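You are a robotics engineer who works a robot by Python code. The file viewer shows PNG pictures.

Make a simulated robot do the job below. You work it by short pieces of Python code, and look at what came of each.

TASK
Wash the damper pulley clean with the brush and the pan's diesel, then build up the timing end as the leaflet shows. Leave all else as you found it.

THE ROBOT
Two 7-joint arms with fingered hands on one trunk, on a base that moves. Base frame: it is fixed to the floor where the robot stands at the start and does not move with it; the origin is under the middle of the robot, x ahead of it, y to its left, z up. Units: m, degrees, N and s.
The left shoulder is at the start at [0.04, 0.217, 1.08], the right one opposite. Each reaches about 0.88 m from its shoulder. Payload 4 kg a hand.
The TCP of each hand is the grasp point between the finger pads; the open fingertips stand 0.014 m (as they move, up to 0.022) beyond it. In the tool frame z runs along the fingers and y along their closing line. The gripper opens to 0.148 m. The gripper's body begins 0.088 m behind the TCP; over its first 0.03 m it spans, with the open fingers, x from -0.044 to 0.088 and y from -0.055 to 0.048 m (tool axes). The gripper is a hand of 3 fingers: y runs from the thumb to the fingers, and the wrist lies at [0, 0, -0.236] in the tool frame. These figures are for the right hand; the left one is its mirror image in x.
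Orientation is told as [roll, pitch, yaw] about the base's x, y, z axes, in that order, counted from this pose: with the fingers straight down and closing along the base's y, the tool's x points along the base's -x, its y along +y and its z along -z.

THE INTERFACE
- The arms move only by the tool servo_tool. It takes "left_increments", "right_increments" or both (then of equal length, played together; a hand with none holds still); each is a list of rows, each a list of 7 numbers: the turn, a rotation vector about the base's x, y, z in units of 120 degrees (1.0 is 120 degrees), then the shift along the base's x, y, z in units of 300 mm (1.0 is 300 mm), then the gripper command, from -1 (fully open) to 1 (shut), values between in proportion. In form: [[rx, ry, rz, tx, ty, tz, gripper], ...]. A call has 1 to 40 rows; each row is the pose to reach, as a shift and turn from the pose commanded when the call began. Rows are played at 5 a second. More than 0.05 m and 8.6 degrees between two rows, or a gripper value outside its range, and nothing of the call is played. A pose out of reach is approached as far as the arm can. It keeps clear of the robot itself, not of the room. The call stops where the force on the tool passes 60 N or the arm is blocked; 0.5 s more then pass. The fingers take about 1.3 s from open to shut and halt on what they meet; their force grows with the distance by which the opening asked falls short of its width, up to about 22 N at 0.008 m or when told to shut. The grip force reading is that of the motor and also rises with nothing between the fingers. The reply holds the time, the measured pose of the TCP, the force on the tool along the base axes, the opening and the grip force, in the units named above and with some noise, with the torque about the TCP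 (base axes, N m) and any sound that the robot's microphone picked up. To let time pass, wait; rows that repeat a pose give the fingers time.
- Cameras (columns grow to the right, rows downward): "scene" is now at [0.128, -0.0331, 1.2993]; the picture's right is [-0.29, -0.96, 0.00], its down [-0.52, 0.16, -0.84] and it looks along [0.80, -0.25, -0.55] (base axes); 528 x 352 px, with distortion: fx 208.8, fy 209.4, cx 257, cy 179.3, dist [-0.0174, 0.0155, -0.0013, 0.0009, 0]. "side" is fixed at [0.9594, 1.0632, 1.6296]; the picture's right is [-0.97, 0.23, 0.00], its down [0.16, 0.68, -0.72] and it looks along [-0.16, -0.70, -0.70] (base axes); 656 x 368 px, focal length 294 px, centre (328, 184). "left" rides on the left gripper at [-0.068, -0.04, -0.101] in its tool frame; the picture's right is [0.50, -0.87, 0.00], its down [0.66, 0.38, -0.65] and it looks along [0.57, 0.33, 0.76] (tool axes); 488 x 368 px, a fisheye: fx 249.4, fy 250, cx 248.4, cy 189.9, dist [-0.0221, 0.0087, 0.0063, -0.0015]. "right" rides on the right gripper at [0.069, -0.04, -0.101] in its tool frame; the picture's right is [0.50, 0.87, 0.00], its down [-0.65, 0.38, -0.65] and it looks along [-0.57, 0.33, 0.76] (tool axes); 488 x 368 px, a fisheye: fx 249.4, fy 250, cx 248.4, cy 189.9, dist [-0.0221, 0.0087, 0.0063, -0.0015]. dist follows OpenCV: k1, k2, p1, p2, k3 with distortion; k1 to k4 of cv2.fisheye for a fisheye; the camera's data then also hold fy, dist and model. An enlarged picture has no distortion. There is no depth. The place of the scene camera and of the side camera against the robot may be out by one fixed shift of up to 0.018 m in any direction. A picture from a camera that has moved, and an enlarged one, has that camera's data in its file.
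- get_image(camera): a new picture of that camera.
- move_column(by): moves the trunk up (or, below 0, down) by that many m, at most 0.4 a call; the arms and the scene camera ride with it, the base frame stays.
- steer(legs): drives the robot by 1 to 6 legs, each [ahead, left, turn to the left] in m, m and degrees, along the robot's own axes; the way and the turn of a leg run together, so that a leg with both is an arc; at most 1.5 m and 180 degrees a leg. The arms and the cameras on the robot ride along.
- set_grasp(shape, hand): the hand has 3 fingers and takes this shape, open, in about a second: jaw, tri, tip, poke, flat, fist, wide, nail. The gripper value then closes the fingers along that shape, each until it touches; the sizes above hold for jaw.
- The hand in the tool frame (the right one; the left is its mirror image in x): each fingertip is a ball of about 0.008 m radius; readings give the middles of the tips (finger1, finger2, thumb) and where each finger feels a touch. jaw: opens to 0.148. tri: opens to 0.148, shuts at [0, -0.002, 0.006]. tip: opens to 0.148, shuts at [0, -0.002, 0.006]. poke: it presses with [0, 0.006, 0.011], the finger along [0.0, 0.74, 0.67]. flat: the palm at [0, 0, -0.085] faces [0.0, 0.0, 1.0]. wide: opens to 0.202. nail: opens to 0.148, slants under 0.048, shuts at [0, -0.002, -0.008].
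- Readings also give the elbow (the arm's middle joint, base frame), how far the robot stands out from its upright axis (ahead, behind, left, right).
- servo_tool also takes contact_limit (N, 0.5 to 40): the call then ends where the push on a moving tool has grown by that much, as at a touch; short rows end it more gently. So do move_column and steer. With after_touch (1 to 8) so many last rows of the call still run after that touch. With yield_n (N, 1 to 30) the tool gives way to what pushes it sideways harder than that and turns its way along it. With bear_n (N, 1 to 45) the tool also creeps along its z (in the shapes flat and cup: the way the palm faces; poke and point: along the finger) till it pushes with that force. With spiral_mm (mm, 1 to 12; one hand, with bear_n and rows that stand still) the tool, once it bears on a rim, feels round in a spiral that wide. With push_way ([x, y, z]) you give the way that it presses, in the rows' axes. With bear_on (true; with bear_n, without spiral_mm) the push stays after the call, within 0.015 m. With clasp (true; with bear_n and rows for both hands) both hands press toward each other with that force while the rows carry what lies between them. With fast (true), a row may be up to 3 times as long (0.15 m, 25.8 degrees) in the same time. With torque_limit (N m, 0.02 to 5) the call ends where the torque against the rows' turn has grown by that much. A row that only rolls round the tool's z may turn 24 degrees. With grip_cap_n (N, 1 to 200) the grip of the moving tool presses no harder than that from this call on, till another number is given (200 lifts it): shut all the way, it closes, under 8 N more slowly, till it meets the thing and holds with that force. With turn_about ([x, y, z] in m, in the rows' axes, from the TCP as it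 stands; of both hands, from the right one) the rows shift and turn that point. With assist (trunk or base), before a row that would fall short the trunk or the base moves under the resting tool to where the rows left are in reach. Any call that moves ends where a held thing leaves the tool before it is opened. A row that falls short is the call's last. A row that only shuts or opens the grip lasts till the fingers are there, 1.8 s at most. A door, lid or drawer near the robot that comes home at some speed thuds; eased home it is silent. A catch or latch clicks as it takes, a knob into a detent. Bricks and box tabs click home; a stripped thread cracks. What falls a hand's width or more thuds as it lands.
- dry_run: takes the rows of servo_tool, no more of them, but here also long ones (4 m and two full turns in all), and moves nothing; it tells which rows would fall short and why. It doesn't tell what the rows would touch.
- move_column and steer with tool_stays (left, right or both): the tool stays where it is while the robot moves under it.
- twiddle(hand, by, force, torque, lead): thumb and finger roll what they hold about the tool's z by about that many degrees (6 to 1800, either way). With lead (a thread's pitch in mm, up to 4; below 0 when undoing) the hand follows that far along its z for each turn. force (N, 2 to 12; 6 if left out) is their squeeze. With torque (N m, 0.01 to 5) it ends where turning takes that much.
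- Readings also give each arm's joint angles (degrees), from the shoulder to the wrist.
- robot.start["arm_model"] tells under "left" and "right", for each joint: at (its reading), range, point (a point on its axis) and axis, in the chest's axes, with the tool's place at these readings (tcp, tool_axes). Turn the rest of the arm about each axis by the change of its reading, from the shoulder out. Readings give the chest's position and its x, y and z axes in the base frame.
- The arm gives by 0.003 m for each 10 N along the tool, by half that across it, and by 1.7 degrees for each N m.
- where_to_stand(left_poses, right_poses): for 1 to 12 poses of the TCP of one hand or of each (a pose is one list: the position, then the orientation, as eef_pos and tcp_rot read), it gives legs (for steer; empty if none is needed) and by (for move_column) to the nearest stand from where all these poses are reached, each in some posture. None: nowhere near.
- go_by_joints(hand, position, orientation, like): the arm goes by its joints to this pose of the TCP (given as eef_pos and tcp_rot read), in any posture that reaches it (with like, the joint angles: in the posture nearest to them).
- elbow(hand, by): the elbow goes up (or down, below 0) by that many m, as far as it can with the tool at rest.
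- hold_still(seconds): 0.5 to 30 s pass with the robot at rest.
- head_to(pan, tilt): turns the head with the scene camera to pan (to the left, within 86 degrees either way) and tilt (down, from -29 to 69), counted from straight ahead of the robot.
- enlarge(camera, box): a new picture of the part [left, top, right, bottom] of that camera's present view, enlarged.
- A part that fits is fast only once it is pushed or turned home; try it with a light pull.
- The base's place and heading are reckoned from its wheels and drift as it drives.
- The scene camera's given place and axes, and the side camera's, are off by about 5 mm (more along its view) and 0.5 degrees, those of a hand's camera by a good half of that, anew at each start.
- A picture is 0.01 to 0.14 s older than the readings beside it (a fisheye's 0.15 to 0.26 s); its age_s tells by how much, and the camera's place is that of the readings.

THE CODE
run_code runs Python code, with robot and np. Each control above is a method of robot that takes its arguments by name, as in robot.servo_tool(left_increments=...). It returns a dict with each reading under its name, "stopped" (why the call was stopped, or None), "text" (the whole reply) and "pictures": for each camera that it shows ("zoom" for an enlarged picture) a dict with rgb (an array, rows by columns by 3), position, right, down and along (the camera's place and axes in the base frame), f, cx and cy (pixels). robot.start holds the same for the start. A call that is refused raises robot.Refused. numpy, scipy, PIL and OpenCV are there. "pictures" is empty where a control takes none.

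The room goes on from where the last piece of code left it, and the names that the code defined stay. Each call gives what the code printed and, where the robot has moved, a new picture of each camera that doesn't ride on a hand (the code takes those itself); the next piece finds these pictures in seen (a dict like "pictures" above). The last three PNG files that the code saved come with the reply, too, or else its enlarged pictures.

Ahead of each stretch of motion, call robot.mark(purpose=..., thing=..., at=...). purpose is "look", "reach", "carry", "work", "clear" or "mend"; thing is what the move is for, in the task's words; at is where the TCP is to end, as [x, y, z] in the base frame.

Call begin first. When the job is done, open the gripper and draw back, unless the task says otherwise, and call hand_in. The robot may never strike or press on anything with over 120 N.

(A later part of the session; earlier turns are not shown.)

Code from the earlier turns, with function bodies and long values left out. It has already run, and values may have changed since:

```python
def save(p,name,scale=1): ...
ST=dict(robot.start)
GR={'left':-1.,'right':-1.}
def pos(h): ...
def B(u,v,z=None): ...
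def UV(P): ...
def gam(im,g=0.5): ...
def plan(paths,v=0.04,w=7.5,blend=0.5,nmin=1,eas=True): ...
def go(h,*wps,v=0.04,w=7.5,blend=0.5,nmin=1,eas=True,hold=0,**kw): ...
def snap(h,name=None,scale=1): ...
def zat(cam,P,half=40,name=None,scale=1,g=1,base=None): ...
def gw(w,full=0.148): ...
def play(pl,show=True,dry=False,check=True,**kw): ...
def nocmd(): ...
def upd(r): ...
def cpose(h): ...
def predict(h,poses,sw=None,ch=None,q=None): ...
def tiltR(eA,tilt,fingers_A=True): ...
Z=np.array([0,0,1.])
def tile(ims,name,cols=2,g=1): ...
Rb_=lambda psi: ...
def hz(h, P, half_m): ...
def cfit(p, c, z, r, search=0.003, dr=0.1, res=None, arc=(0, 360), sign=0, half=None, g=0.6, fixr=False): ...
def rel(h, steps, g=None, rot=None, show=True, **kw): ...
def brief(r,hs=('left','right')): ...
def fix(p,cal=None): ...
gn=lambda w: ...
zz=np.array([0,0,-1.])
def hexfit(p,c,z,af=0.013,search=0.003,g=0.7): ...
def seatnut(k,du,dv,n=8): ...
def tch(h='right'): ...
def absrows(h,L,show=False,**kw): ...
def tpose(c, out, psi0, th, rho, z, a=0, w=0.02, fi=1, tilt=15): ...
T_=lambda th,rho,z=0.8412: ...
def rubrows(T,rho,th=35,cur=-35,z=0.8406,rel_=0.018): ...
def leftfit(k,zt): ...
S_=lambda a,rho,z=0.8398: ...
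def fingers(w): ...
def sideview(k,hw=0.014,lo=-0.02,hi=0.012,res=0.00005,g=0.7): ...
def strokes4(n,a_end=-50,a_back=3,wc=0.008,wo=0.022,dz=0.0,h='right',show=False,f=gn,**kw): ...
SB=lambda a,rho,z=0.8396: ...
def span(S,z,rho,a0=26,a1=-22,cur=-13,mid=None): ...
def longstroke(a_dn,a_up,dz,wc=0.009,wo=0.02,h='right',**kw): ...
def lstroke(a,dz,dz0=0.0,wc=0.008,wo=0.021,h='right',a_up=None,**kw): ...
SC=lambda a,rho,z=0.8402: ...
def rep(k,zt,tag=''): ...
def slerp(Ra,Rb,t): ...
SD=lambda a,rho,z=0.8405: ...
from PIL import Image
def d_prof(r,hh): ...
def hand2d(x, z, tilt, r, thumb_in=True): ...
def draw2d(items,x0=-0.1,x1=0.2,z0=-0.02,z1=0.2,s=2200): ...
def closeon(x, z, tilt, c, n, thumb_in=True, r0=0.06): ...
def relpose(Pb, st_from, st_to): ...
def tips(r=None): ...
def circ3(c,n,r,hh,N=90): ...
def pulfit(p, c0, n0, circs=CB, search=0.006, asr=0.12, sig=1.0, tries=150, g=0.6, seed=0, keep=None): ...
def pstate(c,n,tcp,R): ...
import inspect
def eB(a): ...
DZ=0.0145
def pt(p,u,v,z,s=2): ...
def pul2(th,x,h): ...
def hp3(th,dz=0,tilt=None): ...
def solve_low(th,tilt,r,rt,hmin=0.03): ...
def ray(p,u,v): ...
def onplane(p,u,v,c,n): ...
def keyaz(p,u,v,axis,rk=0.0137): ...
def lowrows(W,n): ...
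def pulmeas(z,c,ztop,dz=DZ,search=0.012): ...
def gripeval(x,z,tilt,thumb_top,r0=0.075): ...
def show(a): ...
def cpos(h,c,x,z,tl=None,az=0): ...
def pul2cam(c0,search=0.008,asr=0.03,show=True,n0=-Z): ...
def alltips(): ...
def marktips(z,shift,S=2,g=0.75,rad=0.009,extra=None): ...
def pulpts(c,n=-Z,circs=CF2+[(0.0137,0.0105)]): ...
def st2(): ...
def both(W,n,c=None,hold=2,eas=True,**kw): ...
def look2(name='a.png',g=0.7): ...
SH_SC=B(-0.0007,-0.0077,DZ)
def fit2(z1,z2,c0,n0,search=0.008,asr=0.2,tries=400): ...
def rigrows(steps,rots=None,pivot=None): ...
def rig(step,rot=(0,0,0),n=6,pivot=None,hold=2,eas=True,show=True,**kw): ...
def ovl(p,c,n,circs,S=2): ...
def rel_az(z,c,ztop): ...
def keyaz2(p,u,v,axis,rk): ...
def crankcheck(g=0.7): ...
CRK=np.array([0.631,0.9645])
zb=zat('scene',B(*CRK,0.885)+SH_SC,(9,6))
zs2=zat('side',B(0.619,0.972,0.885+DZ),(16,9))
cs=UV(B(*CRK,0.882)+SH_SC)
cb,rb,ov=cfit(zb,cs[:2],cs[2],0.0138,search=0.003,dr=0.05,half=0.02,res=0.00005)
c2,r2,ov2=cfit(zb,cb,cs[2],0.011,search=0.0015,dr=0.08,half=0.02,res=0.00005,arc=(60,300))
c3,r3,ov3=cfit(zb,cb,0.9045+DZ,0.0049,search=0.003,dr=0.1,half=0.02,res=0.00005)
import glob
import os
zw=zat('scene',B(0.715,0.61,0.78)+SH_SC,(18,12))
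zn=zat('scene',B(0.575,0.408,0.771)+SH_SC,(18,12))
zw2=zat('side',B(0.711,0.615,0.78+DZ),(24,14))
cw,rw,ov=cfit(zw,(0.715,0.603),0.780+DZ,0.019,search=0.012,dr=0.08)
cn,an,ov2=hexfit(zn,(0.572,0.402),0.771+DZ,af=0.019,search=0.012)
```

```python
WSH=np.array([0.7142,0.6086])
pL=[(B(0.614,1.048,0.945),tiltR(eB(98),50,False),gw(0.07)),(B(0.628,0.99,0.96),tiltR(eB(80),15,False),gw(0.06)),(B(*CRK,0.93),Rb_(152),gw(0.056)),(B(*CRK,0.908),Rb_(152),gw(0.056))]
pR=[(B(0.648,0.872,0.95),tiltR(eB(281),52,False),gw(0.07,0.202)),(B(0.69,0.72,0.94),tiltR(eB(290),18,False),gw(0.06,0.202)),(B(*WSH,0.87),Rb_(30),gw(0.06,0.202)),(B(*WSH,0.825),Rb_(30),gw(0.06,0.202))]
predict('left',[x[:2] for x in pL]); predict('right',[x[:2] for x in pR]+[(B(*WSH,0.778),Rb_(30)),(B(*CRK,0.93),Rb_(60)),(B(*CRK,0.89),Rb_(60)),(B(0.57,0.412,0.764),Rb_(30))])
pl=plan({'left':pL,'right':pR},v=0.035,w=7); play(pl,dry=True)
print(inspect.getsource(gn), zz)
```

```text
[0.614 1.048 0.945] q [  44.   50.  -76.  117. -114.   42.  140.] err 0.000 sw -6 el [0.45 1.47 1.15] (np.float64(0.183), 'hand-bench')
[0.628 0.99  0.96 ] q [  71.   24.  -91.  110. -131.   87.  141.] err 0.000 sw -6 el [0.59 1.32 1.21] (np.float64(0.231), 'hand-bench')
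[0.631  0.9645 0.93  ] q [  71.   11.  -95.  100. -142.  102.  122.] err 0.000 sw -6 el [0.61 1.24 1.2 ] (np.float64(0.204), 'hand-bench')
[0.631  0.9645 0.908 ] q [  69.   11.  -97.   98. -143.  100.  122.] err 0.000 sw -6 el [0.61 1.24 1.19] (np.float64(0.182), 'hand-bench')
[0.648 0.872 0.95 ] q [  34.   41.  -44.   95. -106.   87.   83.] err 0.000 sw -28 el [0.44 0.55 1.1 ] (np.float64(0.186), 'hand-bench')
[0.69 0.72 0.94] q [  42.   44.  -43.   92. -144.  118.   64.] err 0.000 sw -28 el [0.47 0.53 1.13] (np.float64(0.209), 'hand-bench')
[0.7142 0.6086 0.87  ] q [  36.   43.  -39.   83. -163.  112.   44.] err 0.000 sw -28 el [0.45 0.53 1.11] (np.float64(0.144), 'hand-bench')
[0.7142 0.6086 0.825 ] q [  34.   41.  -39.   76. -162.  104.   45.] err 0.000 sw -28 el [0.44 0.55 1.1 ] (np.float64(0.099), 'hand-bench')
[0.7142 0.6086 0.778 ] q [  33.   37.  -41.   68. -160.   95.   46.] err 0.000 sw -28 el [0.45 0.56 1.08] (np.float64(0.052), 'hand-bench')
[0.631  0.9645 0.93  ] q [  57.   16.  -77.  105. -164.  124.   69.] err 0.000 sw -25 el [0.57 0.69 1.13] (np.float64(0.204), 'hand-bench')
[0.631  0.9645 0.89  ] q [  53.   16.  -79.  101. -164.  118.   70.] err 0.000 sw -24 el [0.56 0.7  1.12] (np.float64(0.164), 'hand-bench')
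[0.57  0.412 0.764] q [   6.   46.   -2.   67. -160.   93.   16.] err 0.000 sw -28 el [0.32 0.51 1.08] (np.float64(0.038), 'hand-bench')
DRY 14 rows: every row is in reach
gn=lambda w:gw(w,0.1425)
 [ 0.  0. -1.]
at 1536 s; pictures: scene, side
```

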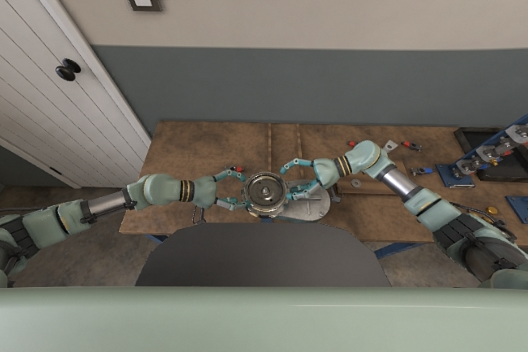

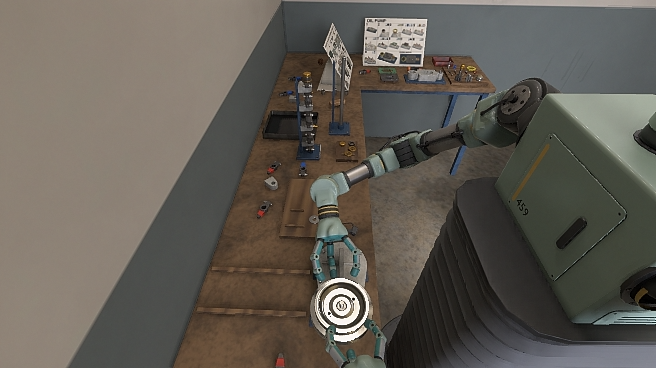

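```python
robot.mark(purpose='reach',thing='damper pulley (press home)',at=[float(x) for x in B(*CRK,0.898)])
r=play(pl); print(ST['right_joint angles'])
robot.mark(purpose='work',thing='damper pulley (press home)',at=[float(x) for x in B(*CRK,0.895)])
r=rel('left',[zz*s for s in np.r_[np.arange(0.003,0.028,0.003),0.027]],contact_limit=30); tch('left')
print([l for l in r['text'].split('\n') if ':' not in l or 'sound' in l or 'hear' in l])
pz=snap('left'); save(gam(pz['rgb'],0.7),'a.png',2)
```

```text
t=1540.1 stop=None
 left uvz=[0.6307 0.9631 0.9082] rot=[-0.1, -0.2, 136.3] F=[-0.3, -0.2, 0.3] T=[0.01, 0.0, -0.02] w=0.0567 gf=0.1 el=[0.62 1.23 1.23]
 right uvz=[0.7135 0.6053 0.8255] rot=[-0.3, -0.1, 14.2] F=[-0.4, 0.1, -0.4] T=[-0.03, 0.01, 0.03] w=0.0591 gf=0.2 el=[0.47 0.51 1.16]
[48.8, 49.5, -71.2, 78.7, -138.3, 85.2, 64.0]
t=1542.8 stop=stopped in row 10 (left hand): the force on the tool changed by as much as 
 left uvz=[0.6314 0.9618 0.8958] rot=[0.0, -0.3, 136.2] F=[-0.7, 0.9, 4.1] T=[-0.04, 0.02, -0.01] w=0.0553 gf=0.0 el=[0.62 1.23 1.22]
   touch=[[-0.0309, 0.0184, 0.0153], [0.0309, 0.0158, 0.0147], None]
   z 0.8958 w 0.0553 gf 0.0 F [-0.7, 0.9, 4.1] T [-0.04, 0.02, -0.01] tips [[-0.0317, 0.0187, 0.0059], [0.0299, 0.0175, 0.0064], [0.0004, -0.0341, 0.006]] touch [[-0.0309, 0.0184, 0.0153], [0.0309, 0.0158, 0.0147], None]
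[]
at 1543 s; pictures: scene, side, a.png
```

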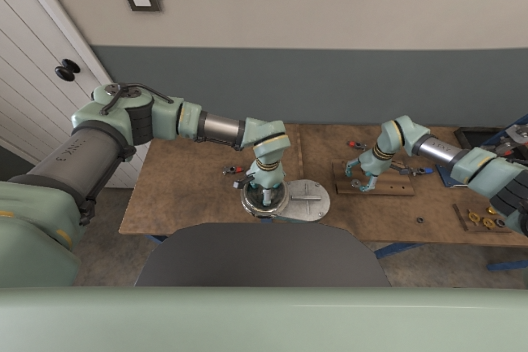

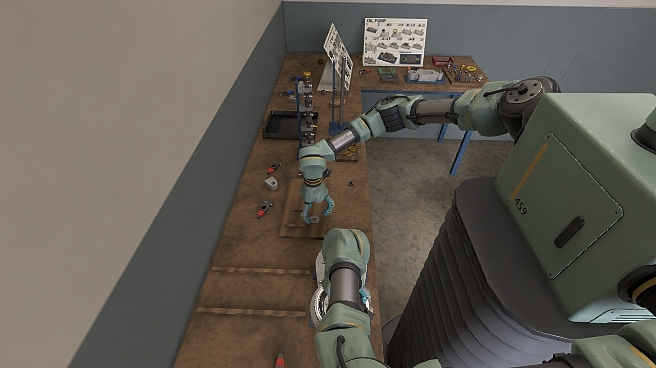

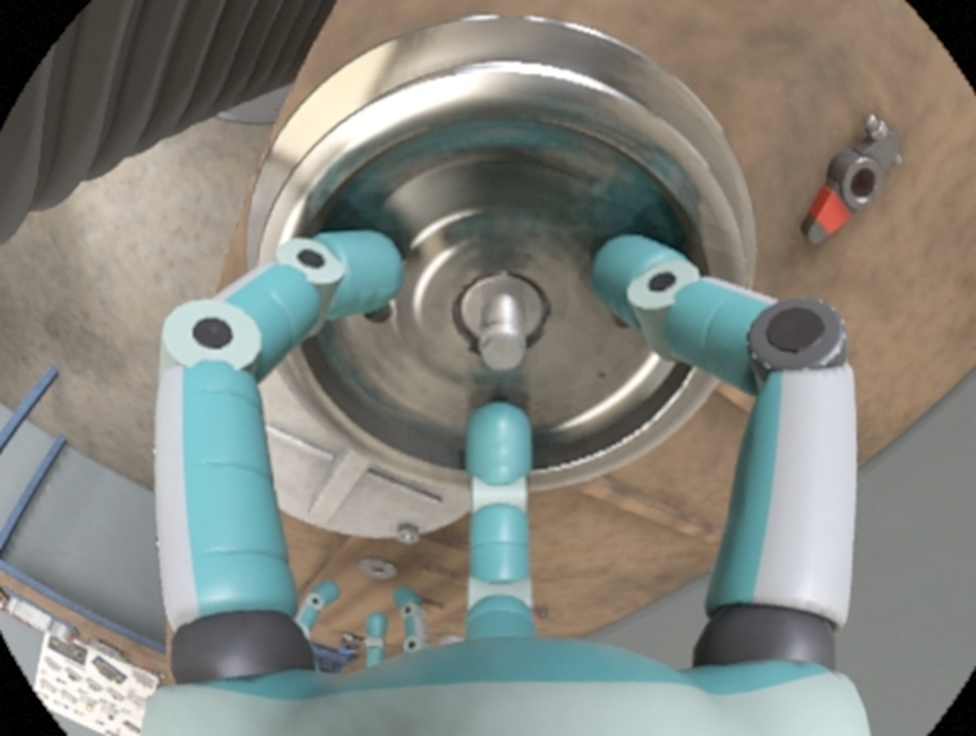

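```python
nocmd()
pk=[(B(*CRK,0.95),Rb_(152),gw(0.056)),(B(0.58,1.14,1.0),Rb_(140),gw(0.058)),(B(0.47,1.38,1.02),Rb_(125),gw(0.06))]
predict('left',[x[:2] for x in pk])
robot.mark(purpose='clear',thing='damper pulley',at=[float(x) for x in pk[-1][0]])
r=go('left',*pk,v=0.045)
robot.mark(purpose='reach',thing='washer',at=[float(x) for x in B(*WSH,0.778)])
r=upd(robot.set_grasp(shape='nail',hand='right')); GR['right']=-1; nocmd(); brief(r,('right',)); print(ST['right_fingertips'])
zb=zat('scene',B(*CRK,0.885)+SH_SC,(9,6)); cs=UV(B(*CRK,0.882)+SH_SC)
cb,rb,ov=cfit(zb,cs[:2],cs[2],0.0138,search=0.003,dr=0.05,half=0.02,res=0.00005); c2,r2,ov2=cfit(zb,cb,cs[2],0.011,search=0.0015,dr=0.08,half=0.02,res=0.00005,arc=(60,300)); c3,r3,ov3=cfit(zb,cb,0.9045+DZ,0.0049,search=0.003,dr=0.1,half=0.02,res=0.00005)
print(cb,rb,c2,r2,c3,r3)
zw=hz('right',B(*WSH,0.779),0.03); q=fix(zw); cw,rw,ov4=cfit(q,WSH,0.779,0.0188,search=0.006,dr=0.05,half=0.026); ch_,rh,ov5=cfit(q,cw,0.779,0.0068,search=0.002,dr=0.1,half=0.012); print(cw,rw,ch_,rh,UV(q['tcp']))
tile([ov4,ov5],'a.png'); save(gam(zw['rgb'],0.8),'b.png',2)
```

```text
[0.631  0.9645 0.95  ] q [  79.   10. -103.  103. -132.   94.  129.] err 0.000 sw 3 el [0.63 1.24 1.25] (np.float64(0.224), 'hand-bench')
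[0.58 1.14 1.  ] q [  81.   41.  -98.  131. -136.  101.  111.] err 0.000 sw 3 el [0.56 1.42 1.27] (np.float64(0.274), 'hand-bench')
[0.47 1.38 1.02] q [ 134.   98. -147.  142. -137.  104.   50.] err 0.000 sw 4 el [0.26 1.57 1.28] (np.float64(0.294), 'hand-bench')
t=1546.7 stop=None
 left uvz=[0.4711 1.3811 1.0209] rot=[0.1, 0.4, 109.7] F=[0.1, -0.5, 0.2] T=[0.0, 0.02, 0.05] w=0.0586 gf=0.0 el=[0.27 1.57 1.31]
t=1547.6 stop=None
 right uvz=[0.7109 0.608  0.8249] rot=[-0.2, 0.1, 14.3] F=[-0.8, -0.5, -0.8] T=[-0.04, 0.04, -0.02] w=0.1408 gf=0.0 el=[0.47 0.51 1.16]
[[0.0704, 0.0399, 0.006], [-0.0706, 0.041, 0.0067], [-0.0006, -0.0811, 0.006]]
[0.6313 0.9577] 0.012949526712280512 [0.6296 0.9569] 0.011251494017419112 [0.6282 0.9571] 0.004915795604816408
[0.7147 0.6067] 0.019106807447145095 [0.7147 0.6066] 0.006497839684137604 [0.7123 0.608  0.8259]
at 1548 s; pictures: scene, side, a.png, b.png
```

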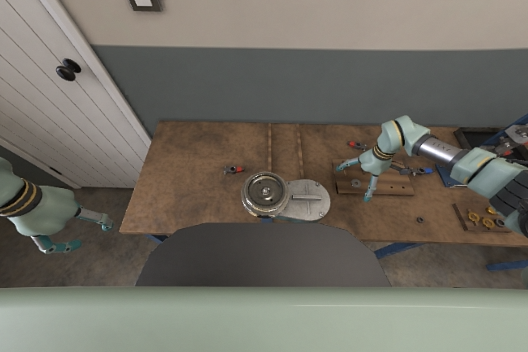

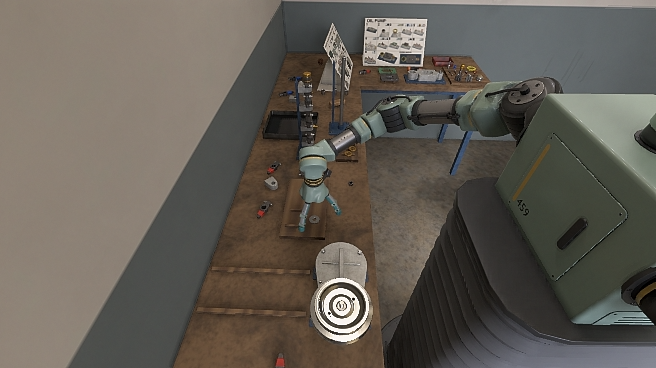

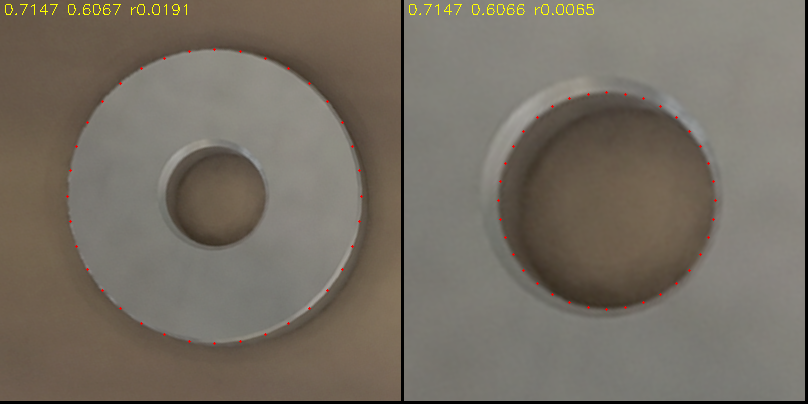

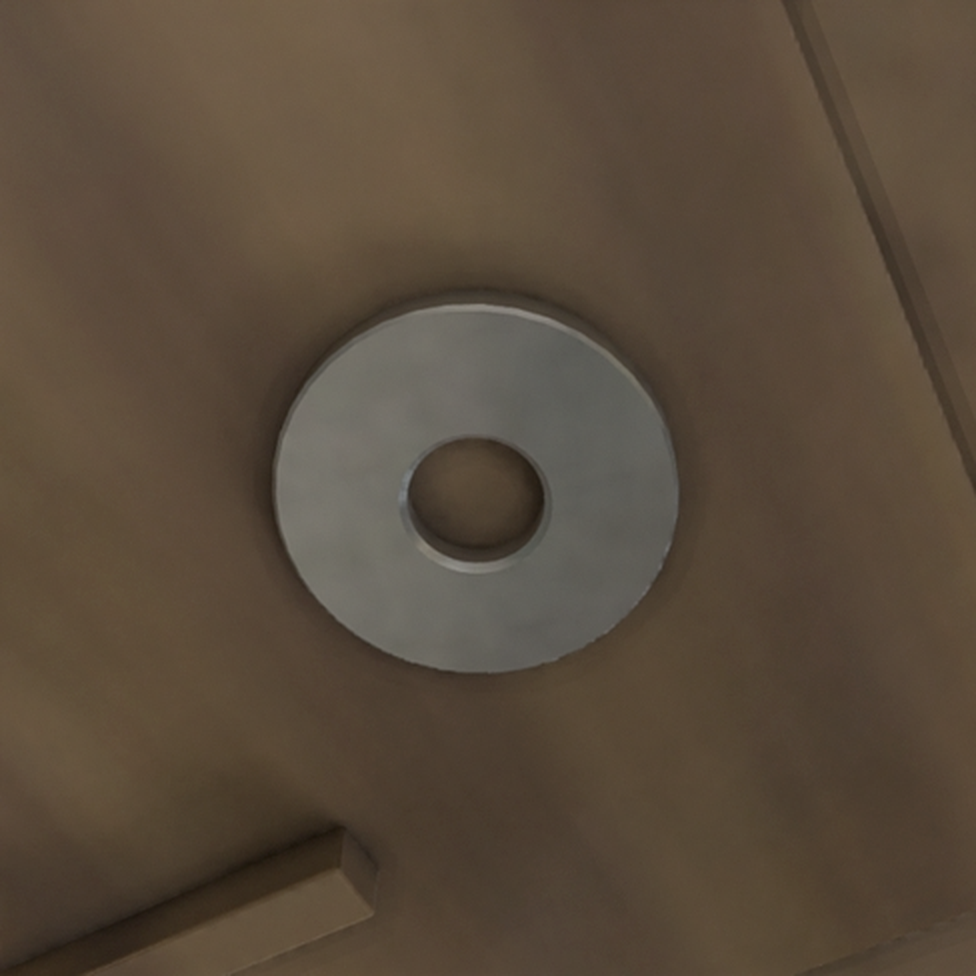

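```python
cb,rb,ov=cfit(zb,(0.6305,0.957),cs[2],0.01388,search=0.0012,fixr=True,half=0.02,res=0.00005); print(cb,rb,c2-cb)
import types
fn=[k for k,v in globals().items() if isinstance(v,types.FunctionType) and not k.startswith('_')]; print(fn)
```

```text
[0.6305 0.957 ] 0.01388 [-0.0009 -0.    ]
['save', 'Kof', 'Rof', 'ray', 'proj', 'onz', 'tri', 'zoom', 'ortho', 'Rt', 'rpy_of', 'upd', 'pos', 'ori', 'brief', 'B', 'UV', 'row_to', 'rectify', 'least_squares', 'fit_circle', 'gam', 'inrobot', 'fk_chest', 'chest', 'fk', 'gaussian_filter1d', 'dense', 'ease', 'plan', 'play', 'go', 'go2', 'fromrobot', 'heading', 'ik', 'chest_at', 'drive_to', 'stand', 'snap', 'zat', 'orthoB', 'side_by', 'gw', 'gray_ortho', 'sweep', 'mark_pts', 'cpose', 'nocmd', 'ringpose', 'scrub', 'scrub2', 'force', 'unloaded', 'grip', 'circ', 'hz', 'intool', 'to_tool', 'camray', 'orthon', 'fix', 'toolray', 'onx', 'flow', 'plane_pts', 'rd', 'segd', 'clear', 'swivel', 'ik2', 'predict', 'flipframe', 'tiltR', 'FP', 'ik3', 'tcp_for', 'patch', 'inflip', 'tips', 'pul', 'handpose', 'sweep_to', 'sweep_via', 'hp2', 'via2', 'fit_disc', 'draw_disc', 'topul', 'hp3', 'polar', 'dipout', 'lap_pose', 'laps', 'f', 'names', 'sheet', 'sheetf', 'pad', 'rbox', 'silres', 'Rz', 'Rdown', 'check', 'panpose', 'tipsB', 'toolray2', 'thumbpt', 'f1pt', 'fspheres', 'UVs', 'hand_pts', 'd_cyl', 'd_pan', 'scrub_clear', 'fm', 'lappt', 'lapf', 'strokes', 'sideo', 'tile', 'lin', 'box', 'tone', 'minimize', 'fobj', 'dip', 'onring', 'seg', 'ringfit', 'tones', 'meas', 'drive', 'Rb_', 'reach', 'map_coordinates', 'cfit', 'obs', 'rel', 'lin_', 'tool_of', 'rawc', 'remeasure', 'locate', 'align', 'gearfit', 'blob', 'tray', 'resL', 'camfit', 'ginfo', 'camz', 'casept', 'casefit', 'teeth', 'dB', 'casefit2', 'gn', 'ydots', 'toolpts', 'idots', 'bang', 'ct', 'yellow_contour',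 'fitcirc3', 'keyang', 'cha', 'supp', 'pathcheck', 'S_', 'hzpix', 'gpt', 'gfit', 'dry', 'g_to_hand', 'g_from_hand', 'UVx', 'wdist', 'gcheck', 'hand_for', 'gviews', 'vcut', 'glook', 'holefit', 'cov_pts', 'gpts', 'edgefit', 'ccheck', 'sviews', 'fcuts', 'cmove', 'norm', 'floormap', 'sealcuts', 'seallook', 'hexfit', 'picknut', 'studmeas', 'crop', 'depth', 'nutdepth', 'nutcuts', 'nutangle', 'picknut2', 'tostud', 'nextnut', 'seatnut', 'orbit', 'gapview', 'spin', 'dabs', 'strokes2', 'tch', 'leanpose', 'strokes3', 'rubpose', 'seen_nut', 'spose', 'absrows', 'rep', 'sstroke', 'tpose', 'T_', 'rubrows', 'leftfit', 'fingers', 'sideview', 'strokes4', 'SB', 'span', 'longstroke', 'lstroke', 'SC', 'SD', 'slerp', 'd_prof', 'hand2d', 'draw2d', 'closeon', 'relpose', 'circ3', 'pulfit', 'pstate', 'eB', 'pt', 'pul2', 'solve_low', 'onplane', 'keyaz', 'lowrows', 'pulmeas', 'gripeval', 'show', 'cpos', 'pul2cam', 'alltips', 'marktips', 'pulpts', 'both', 'st2', 'look2', 'fit2', 'rigrows', 'rig', 'ovl', 'rel_az', 'keyaz2', 'crankcheck']
at 1548 s; pictures: none, as the robot has not moved
```

```python
WSH=np.array([0.7147,0.6067]); Pa,Ra=cpose('right'); P=Pa+B(*WSH,0)-q['tcp']*[1,1,0]; P[2]=0.776+0.019
r=go('right',(P+Z*0.012,Rb_(30),gn(0.06)),(P,Rb_(30),gn(0.046)),v=0.012,hold=1); print(ST['right_fingertips'])
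r=rel('right',[zz*s for s in np.arange(1,9)*0.002],contact_limit=2.5); tch()
zw=hz('right',B(*WSH,0.779),0.045); q=fix(zw); cw,rw,ov4=cfit(q,WSH,0.779,0.0191,search=0.005,fixr=True,half=0.04); print(cw,UV(q['tcp'])); save(gam(zw['rgb'],0.8),'b.png',1.5)
```

```text
t=1550.2 stop=None
 right uvz=[0.7159 0.6062 0.7961] rot=[-0.2, 0.1, 14.3] F=[0.3, -0.4, 0.0] T=[0.02, 0.01, 0.0] w=0.0488 gf=0.0 el=[0.47 0.52 1.15]
[[0.0281, 0.015, -0.0081], [-0.0278, 0.0164, -0.007], [0.0006, -0.0309, -0.0087]]
t=1552.3 stop=None
 right uvz=[0.716  0.6062 0.7797] rot=[-0.2, 0.1, 14.3] F=[0.1, -0.3, 0.3] T=[0.0, -0.01, 0.02] w=0.0488 gf=0.0 el=[0.47 0.53 1.13]
   z 0.7797 w 0.0488 gf 0.0 F [0.1, -0.3, 0.3] T [0.0, -0.01, 0.02] tips [[0.0281, 0.015, -0.0081], [-0.0278, 0.0164, -0.007], [0.0006, -0.0309, -0.0087]] touch None
[0.7149 0.6064] [0.7161 0.6065 0.7794]
at 1552 s; pictures: scene, side, b.png
```

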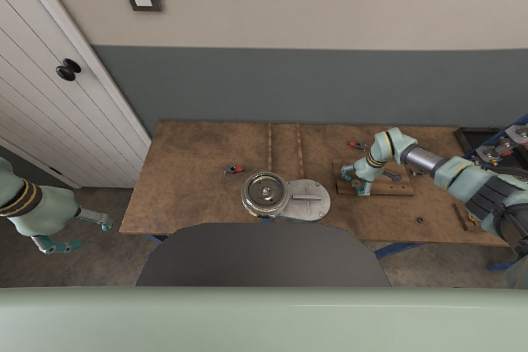

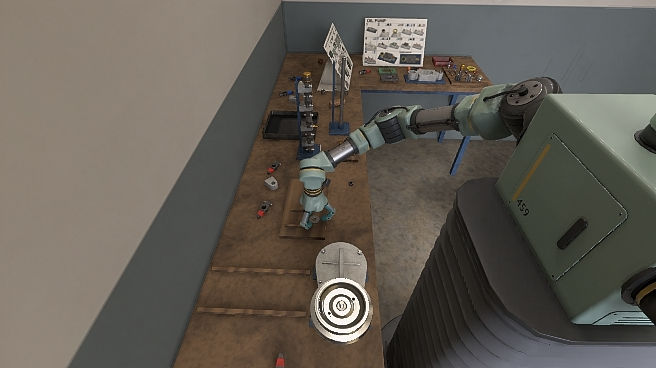

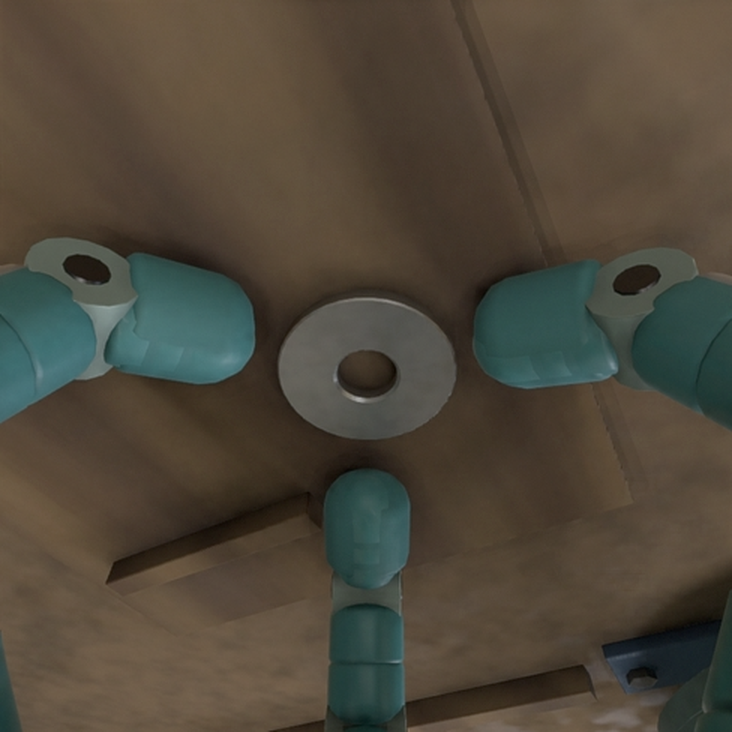

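```python
r=rel('right',[B(-0.001,0,0)*min(1,s/0.003)+zz*s for s in np.arange(1,6)*0.0015],contact_limit=2.5); tch()
r=rel('right',[zz*0],g=1.0,grip_cap_n=6,bear_n=3); tch()
robot.mark(purpose='carry',thing='washer',at=[float(x) for x in B(*CRK,0.886)])
r=rel('right',[-zz*s for s in(0.003,0.009,0.017,0.025)]+[-zz*0.025]*3); tch()
zw=hz('right',pos('right'),0.045); save(gam(zw['rgb'],0.8),'b.png',1.5)
z2=zat('side',pos('right')+Z*DZ,(32,18)); save(gam(z2['rgb'],0.8),'a.png',1.5)
```

```text
t=1553.9 stop=stopped in row 5 (right hand): the force on the tool changed by as much as 
 right uvz=[0.714  0.6058 0.7761] rot=[-0.2, 0.1, 14.3] F=[0.6, -0.6, 0.3] T=[-0.02, -0.03, 0.01] w=0.0487 gf=0.0 el=[0.47 0.53 1.13]
   touch=[[0.0224, 0.0174, 0.0001], None, None]
   z 0.7761 w 0.0487 gf 0.0 F [0.6, -0.6, 0.3] T [-0.02, -0.03, 0.01] tips [[0.0281, 0.015, -0.0081], [-0.0278, 0.0164, -0.007], [-0.0001, -0.0316, -0.0081]] touch [[0.0224, 0.0174, 0.0001], None, None]
t=1555.2 stop=None
 right uvz=[0.7139 0.6055 0.776 ] rot=[-0.3, 0.1, 14.3] F=[-0.4, 0.6, 2.4] T=[0.02, -0.03, 0.01] w=0.0327 gf=4.9 el=[0.47 0.53 1.13]
   touch=[[0.0161, 0.0084, -0.0018], [-0.017, 0.008, -0.0022], [-0.0006, -0.0191, -0.0025]]
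   z 0.7760 w 0.0327 gf 4.9 F [-0.4, 0.6, 2.4] T [0.02, -0.03, 0.01] tips [[0.0184, 0.011, -0.0085], [-0.0209, 0.0112, -0.0081], [0.0, -0.0254, -0.008]] touch [[0.0161, 0.0084, -0.0018], [-0.017, 0.008, -0.0022], [-0.0006, -0.0191, -0.0025]]
t=1556.7 stop=None
 right uvz=[0.7133 0.6071 0.8013] rot=[-0.3, 0.1, 14.3] F=[-0.33, 0.0, -0.23] T=[0.02, 0.02, -0.03] w=0.0317 gf=5.8 el=[0.47 0.52 1.15]
   touch=[[0.0169, 0.0068, -0.0016], [-0.0181, 0.0075, -0.001], [-0.0014, -0.0201, -0.0016]]
   z 0.8013 w 0.0317 gf 5.8 F [0.1, 0.8, -0.2] T [0.02, 0.02, -0.03] tips [[0.02, 0.0114, -0.0079], [-0.0209, 0.0112, -0.0081], [0.0, -0.0254, -0.008]] touch [[0.0169, 0.0068, -0.0016], [-0.0181, 0.0075, -0.001], [-0.0014, -0.0201, -0.0016]]
at 1557 s; pictures: scene, side, b.png, a.png
```

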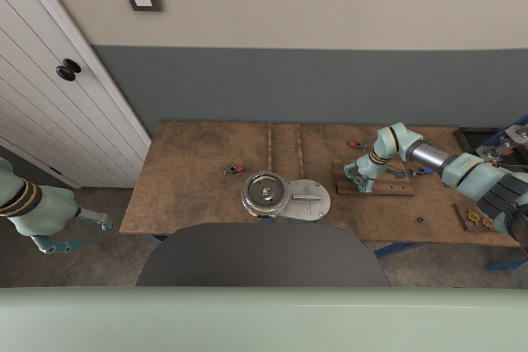

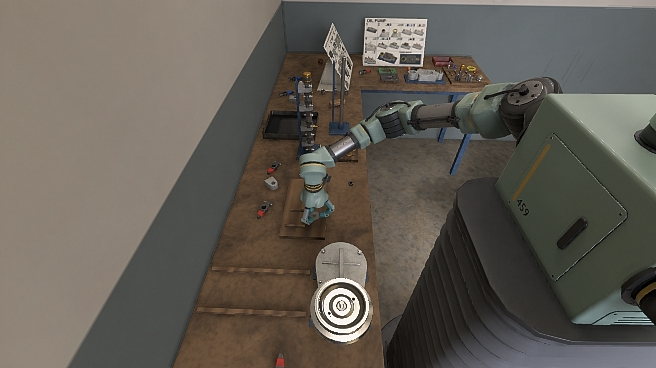

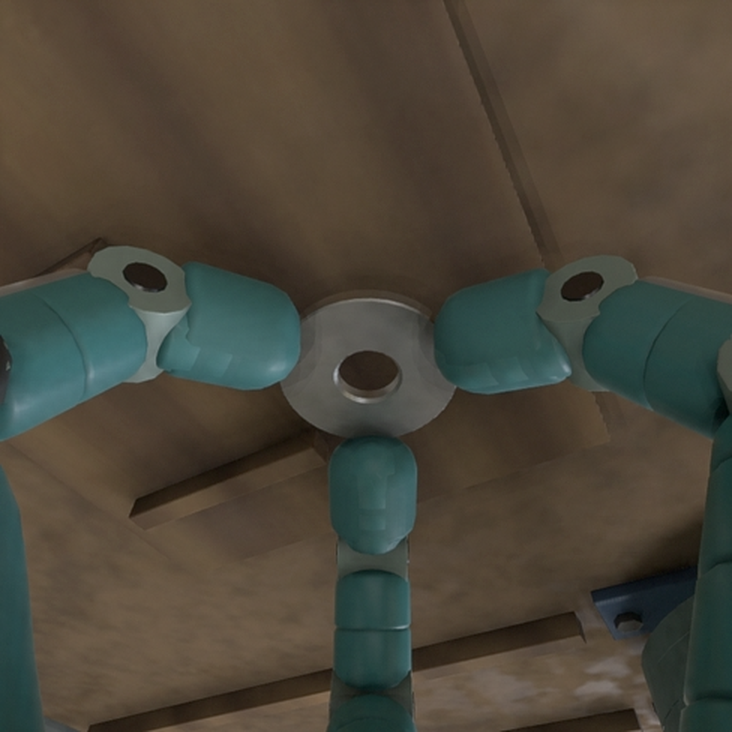

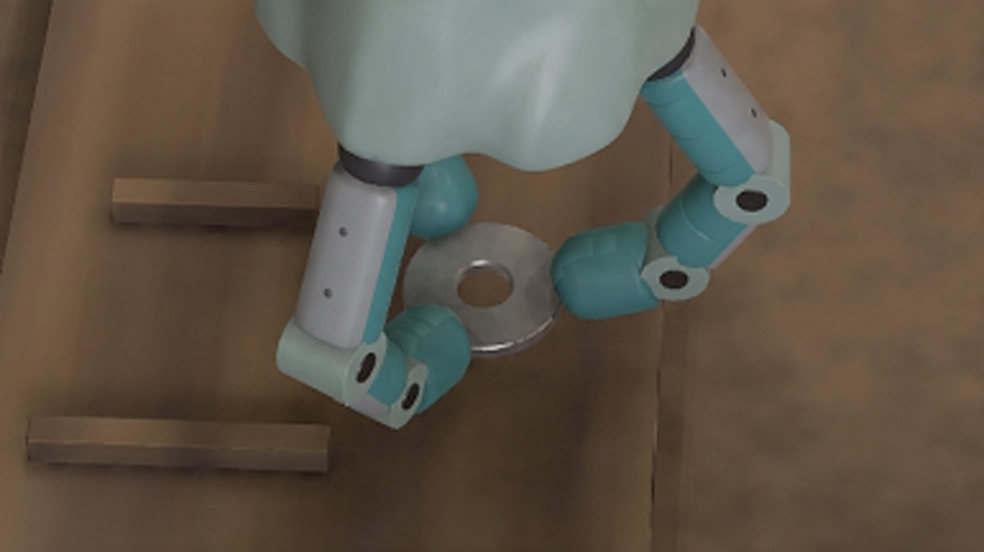

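```python
r=go('right',(B(0.70,0.68,0.89),Rb_(35),1.0),(B(0.65,0.88,0.935),Rb_(45),1.0),(B(*CRK,0.93),Rb_(48),1.0),(B(*CRK,0.917),Rb_(48),1.0),v=0.04,hold=4); print(ST['right_joint angles'])
zw=hz('right',pos('right')+zz*0.01,0.06); q=fix(zw); tz=q['tcp'][2]; T_=UV(q['tcp']); print(T_)
cw,rw,ov4=cfit(q,T_[:2],tz+0.003,0.0191,search=0.003,dr=0.04,half=0.026); ch_,rh,ov5=cfit(q,cw,tz+0.003,0.0072,search=0.002,dr=0.08,half=0.012); print('washer',cw,rw,ch_,rh)
cl,rl,ov6=cfit(q,CRK,0.8935,0.0565,search=0.004,dr=0.02,half=0.07); print('lip',cl,rl)
tile([ov4,ov5,ov6],'a.png',cols=3); save(gam(zw['rgb'],0.8),'b.png',1.5)
z2=zat('side',pos('right')+Z*DZ,(32,18)); z1=zat('scene',pos('right')+SH_SC,(18,12)); tile([z1['rgb'],z2['rgb']],'c.png',g=0.8)
```

```text
t=1560.9 stop=None
 right uvz=[0.6323 0.9626 0.9156] rot=[0.5, -0.3, 32.7] F=[0.04, 0.02, -0.51] T=[-0.01, 0.02, -0.01] w=0.0305 gf=5.7 el=[0.59 0.68 1.17]
   touch=[[0.0174, 0.0057, -0.0002], [-0.0177, 0.0058, -0.0007], [-0.0008, -0.0198, -0.0007]]
[64.7, 18.1, -89.9, 105.2, -149.2, 106.9, 94.9]
[0.6319 0.962  0.9161]
washer [0.6327 0.9612] 0.018872886966282365 [0.6322 0.961 ] 0.006601427990097513
lip [0.6291 0.9674] 0.05756808130248797
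at 1561 s; pictures: scene, side, a.png, b.png, c.png
```

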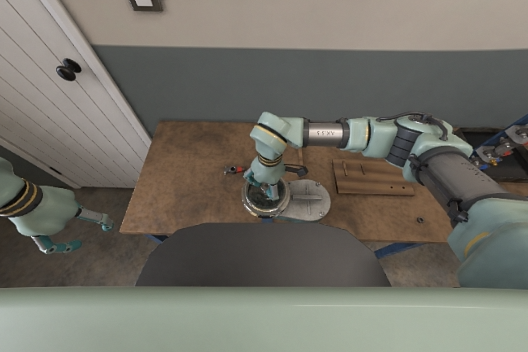

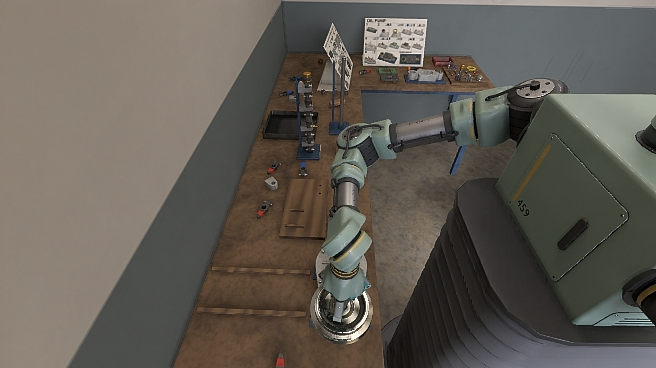

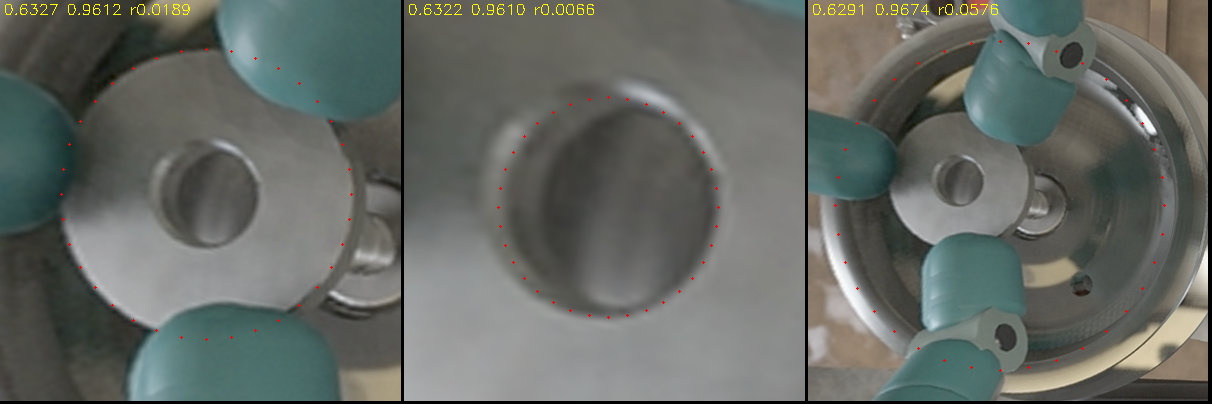

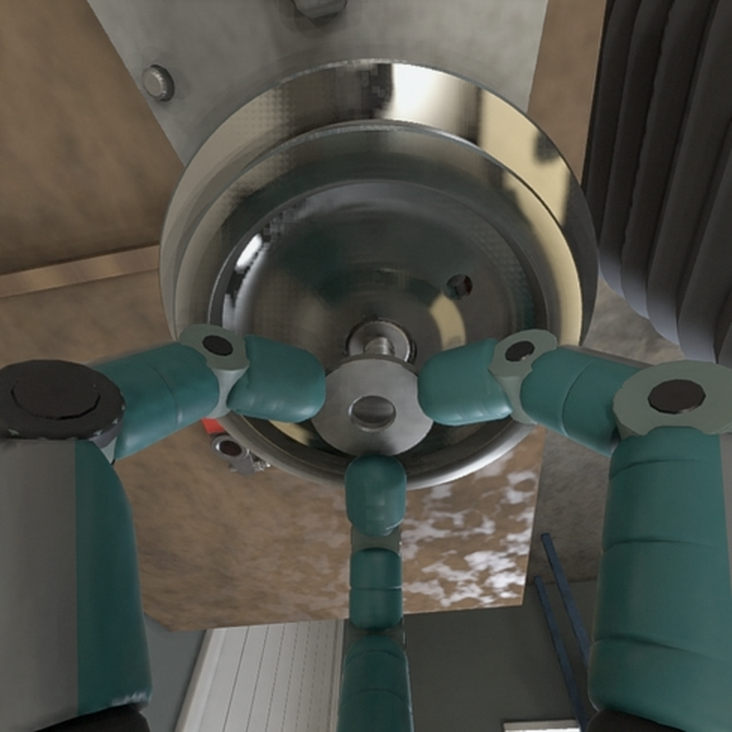

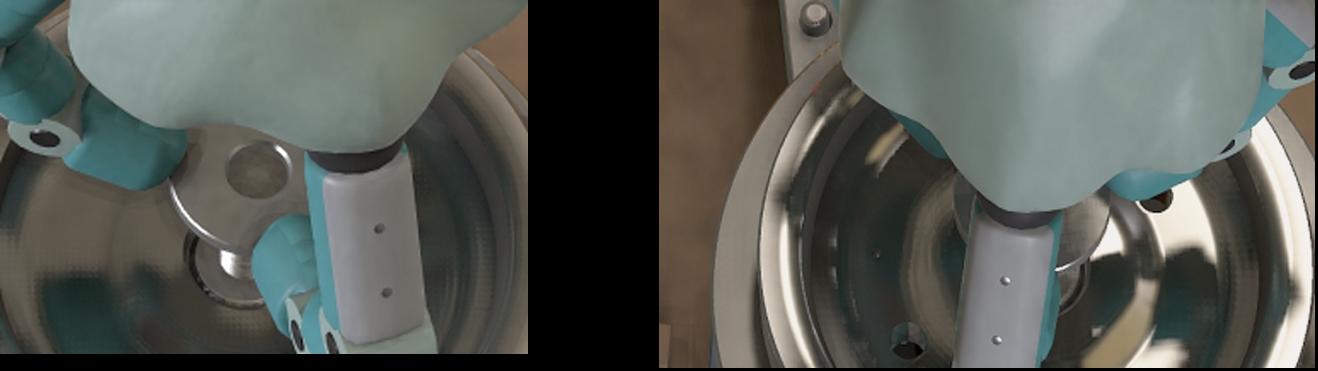

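```python
def offs(cA,cB,p):
    # offset of A from B across the camera's line of sight
    o=UV(p['position'])[:2]; d=(cB-o)/np.linalg.norm(cB-o); t=np.array([-d[1],d[0]]); return t,(cA-cB)@t
zh=hz('right',B(*CRK,0.90),0.028); q=fix(zh)
cb,rb,ov1=cfit(q,CRK,0.8845,0.0139,search=0.004,fixr=True,half=0.022,arc=(165,355)); cw,rw,ov2=cfit(q,(0.6329,0.9621),tz+0.0018,0.0191,search=0.002,fixr=True,half=0.026)
zs=zat('scene',B(*CRK,0.90)+SH_SC,(12,8)); sh=UV(SH_SC)
cb2,rb2,ov3=cfit(zs,CRK+sh[:2],0.8845+DZ,0.0139,search=0.004,fixr=True,half=0.022,arc=(60,220)); cw2,rw2,ov4=cfit(zs,cw+sh[:2],tz+0.0018+DZ,0.0071,search=0.004,dr=0.06,half=0.026)
tile([ov1,ov2,ov3,ov4],'a.png',cols=4)
t1,o1=offs(cw,cb,q); t2,o2=offs(cw2,cb2,zs); print(cb,cw,cb2,cw2,rw2); dd=np.linalg.solve(np.array([t1,t2]),[o1,o2]); print('washer minus crank',dd)
```

```text
[0.6309 0.9629] [0.6328 0.9622] [0.6309 0.957 ] [0.6317 0.9559] 0.006516538355829729
washer minus crank [ 0.0018 -0.0012]
at 1561 s; pictures: a.png
```

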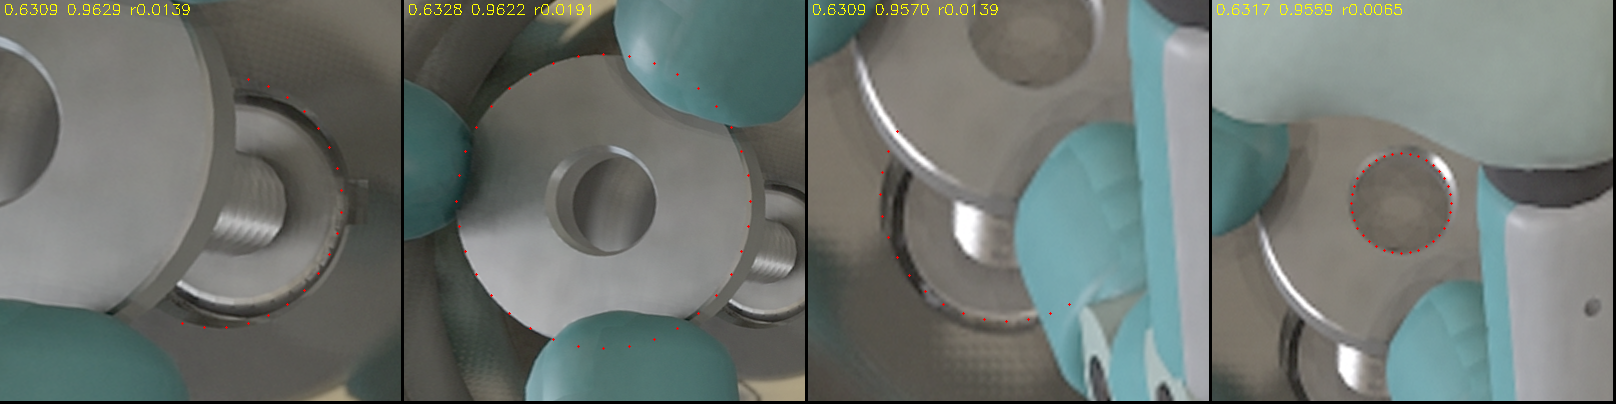

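```python
d=-B(*dd,0)
steps=[d*0.5+zz*0.002,d+zz*0.005]+[d+zz*s for s in np.arange(0.008,0.0335,0.004)]
r=rel('right',steps+[steps[-1]],contact_limit=3); tch()
zh=hz('right',B(*CRK,0.89),0.035); zs=zat('scene',B(*CRK,0.89)+SH_SC,(15,10)); tile([zh['rgb'],zs['rgb']],'a.png',g=0.8)
```

```text
t=1563.4 stop=None
 right uvz=[0.6303 0.9636 0.8852] rot=[0.5, -0.3, 32.7] F=[-0.2, 0.8, 0.7] T=[-0.02, 0.04, -0.01] w=0.0303 gf=5.7 el=[0.58 0.68 1.16]
   touch=[[0.0167, 0.0059, -0.0007], [-0.0178, 0.0064, -0.0005], [-0.0009, -0.0199, -0.0007]]
   z 0.8852 w 0.0303 gf 5.7 F [-0.2, 0.8, 0.7] T [-0.02, 0.04, -0.01] tips [[0.0205, 0.0103, -0.0081], [-0.0208, 0.0113, -0.0082], [0.0, -0.0254, -0.008]] touch [[0.0167, 0.0059, -0.0007], [-0.0178, 0.0064, -0.0005], [-0.0009, -0.0199, -0.0007]]
at 1563 s; pictures: scene, side, a.png
```

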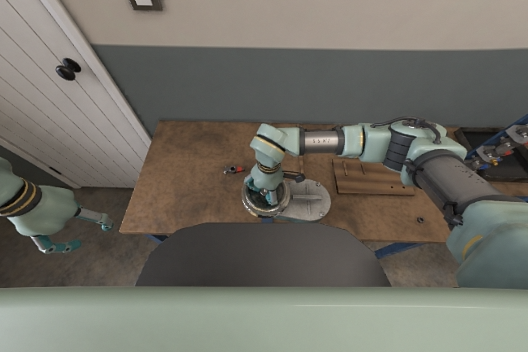

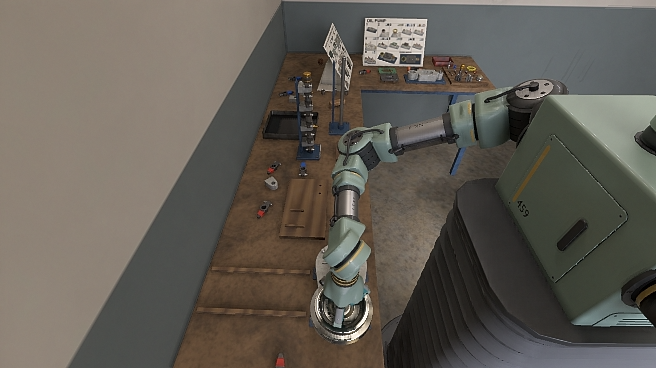

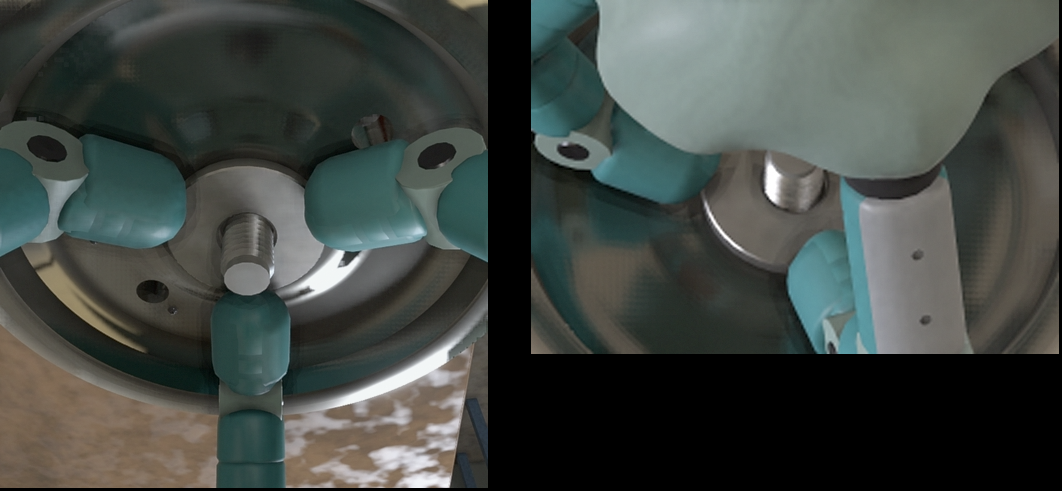

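```python
q=fix(zh); st_,rs_,ov=cfit(q,CRK,0.9045,0.0049,search=0.004,dr=0.08); print('stud top',st_,rs_,UV(q['tcp']))
r=rel('right',[zz*0.001,zz*0.002,zz*0.002],contact_limit=2); tch()
robot.mark(purpose='clear',thing='washer',at=[float(x) for x in B(*CRK,0.93)])
r=rel('right',[zz*0,-zz*0.004,-zz*0.012],g=[gn(0.044)]*3,show=False)
NUT=np.array([0.568,0.412])
robot.mark(purpose='reach',thing='big nut',at=[float(x) for x in B(*NUT,0.763)])
r=go('right',(B(0.63,0.95,0.935),Rb_(47),gn(0.04)),(B(0.60,0.72,0.925),Rb_(40),gn(0.034)),(B(0.57,0.44,0.83),Rb_(33),gn(0.03)),(B(*NUT,0.80),Rb_(33),gn(0.03)),v=0.045,hold=4)
print(ST['right_joint angles'])
zh=hz('right',B(*NUT,0.771),0.025); q=fix(zh); cn,an,ov=hexfit(q,NUT,0.771,af=0.019,search=0.008); cb,rb,ov2=cfit(q,cn,0.771,0.006,search=0.002,dr=0.15,half=0.014); print(cn,an,cb,rb,UV(q['tcp']))
zs=zat('scene',B(*CRK,0.89)+SH_SC,(15,10)); tile([ov,ov2,gam(zs['rgb'],0.8)],'a.png',cols=3)
```

```text
stud top [0.6301 0.9609] 0.004712548351951954 [0.6304 0.9647 0.8841]
t=1564.6 stop=stopped in row 3 (right hand): the force on the tool changed by as much as 
 right uvz=[0.6302 0.9637 0.885 ] rot=[0.5, -0.2, 32.7] F=[-0.5, -0.6, 0.6] T=[-0.03, 0.0, -0.02] w=0.0309 gf=6.3 el=[0.59 0.69 1.17]
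   touch=[[0.0173, 0.0061, -0.0004], [-0.0185, 0.0063, 0.0], [-0.0008, -0.0195, -0.0013]]
   z 0.8850 w 0.0309 gf 6.3 F [-0.5, -0.6, 0.6] T [-0.03, 0.0, -0.02] tips [[0.0205, 0.0103, -0.0081], [-0.0208, 0.0113, -0.0082], [0.0, -0.0254, -0.008]] touch [[0.0173, 0.0061, -0.0004], [-0.0185, 0.0063, 0.0], [-0.0008, -0.0195, -0.0013]]
t=1571.2 stop=None
 right uvz=[0.5685 0.4109 0.8018] rot=[0.1, 0.1, 17.3] F=[0.22, 0.03, -0.17] T=[-0.01, 0.0, 0.0] w=0.0308 gf=0.1 el=[0.36 0.43 1.23]
[44.9, 72.8, -87.4, 75.5, -107.9, 55.4, 45.6]
[0.5704 0.4042] 1.4495284049196309 [0.5703 0.4042] 0.00627056122919816 [0.5676 0.4112 0.8016]
at 1571 s; pictures: scene, side, a.png
```

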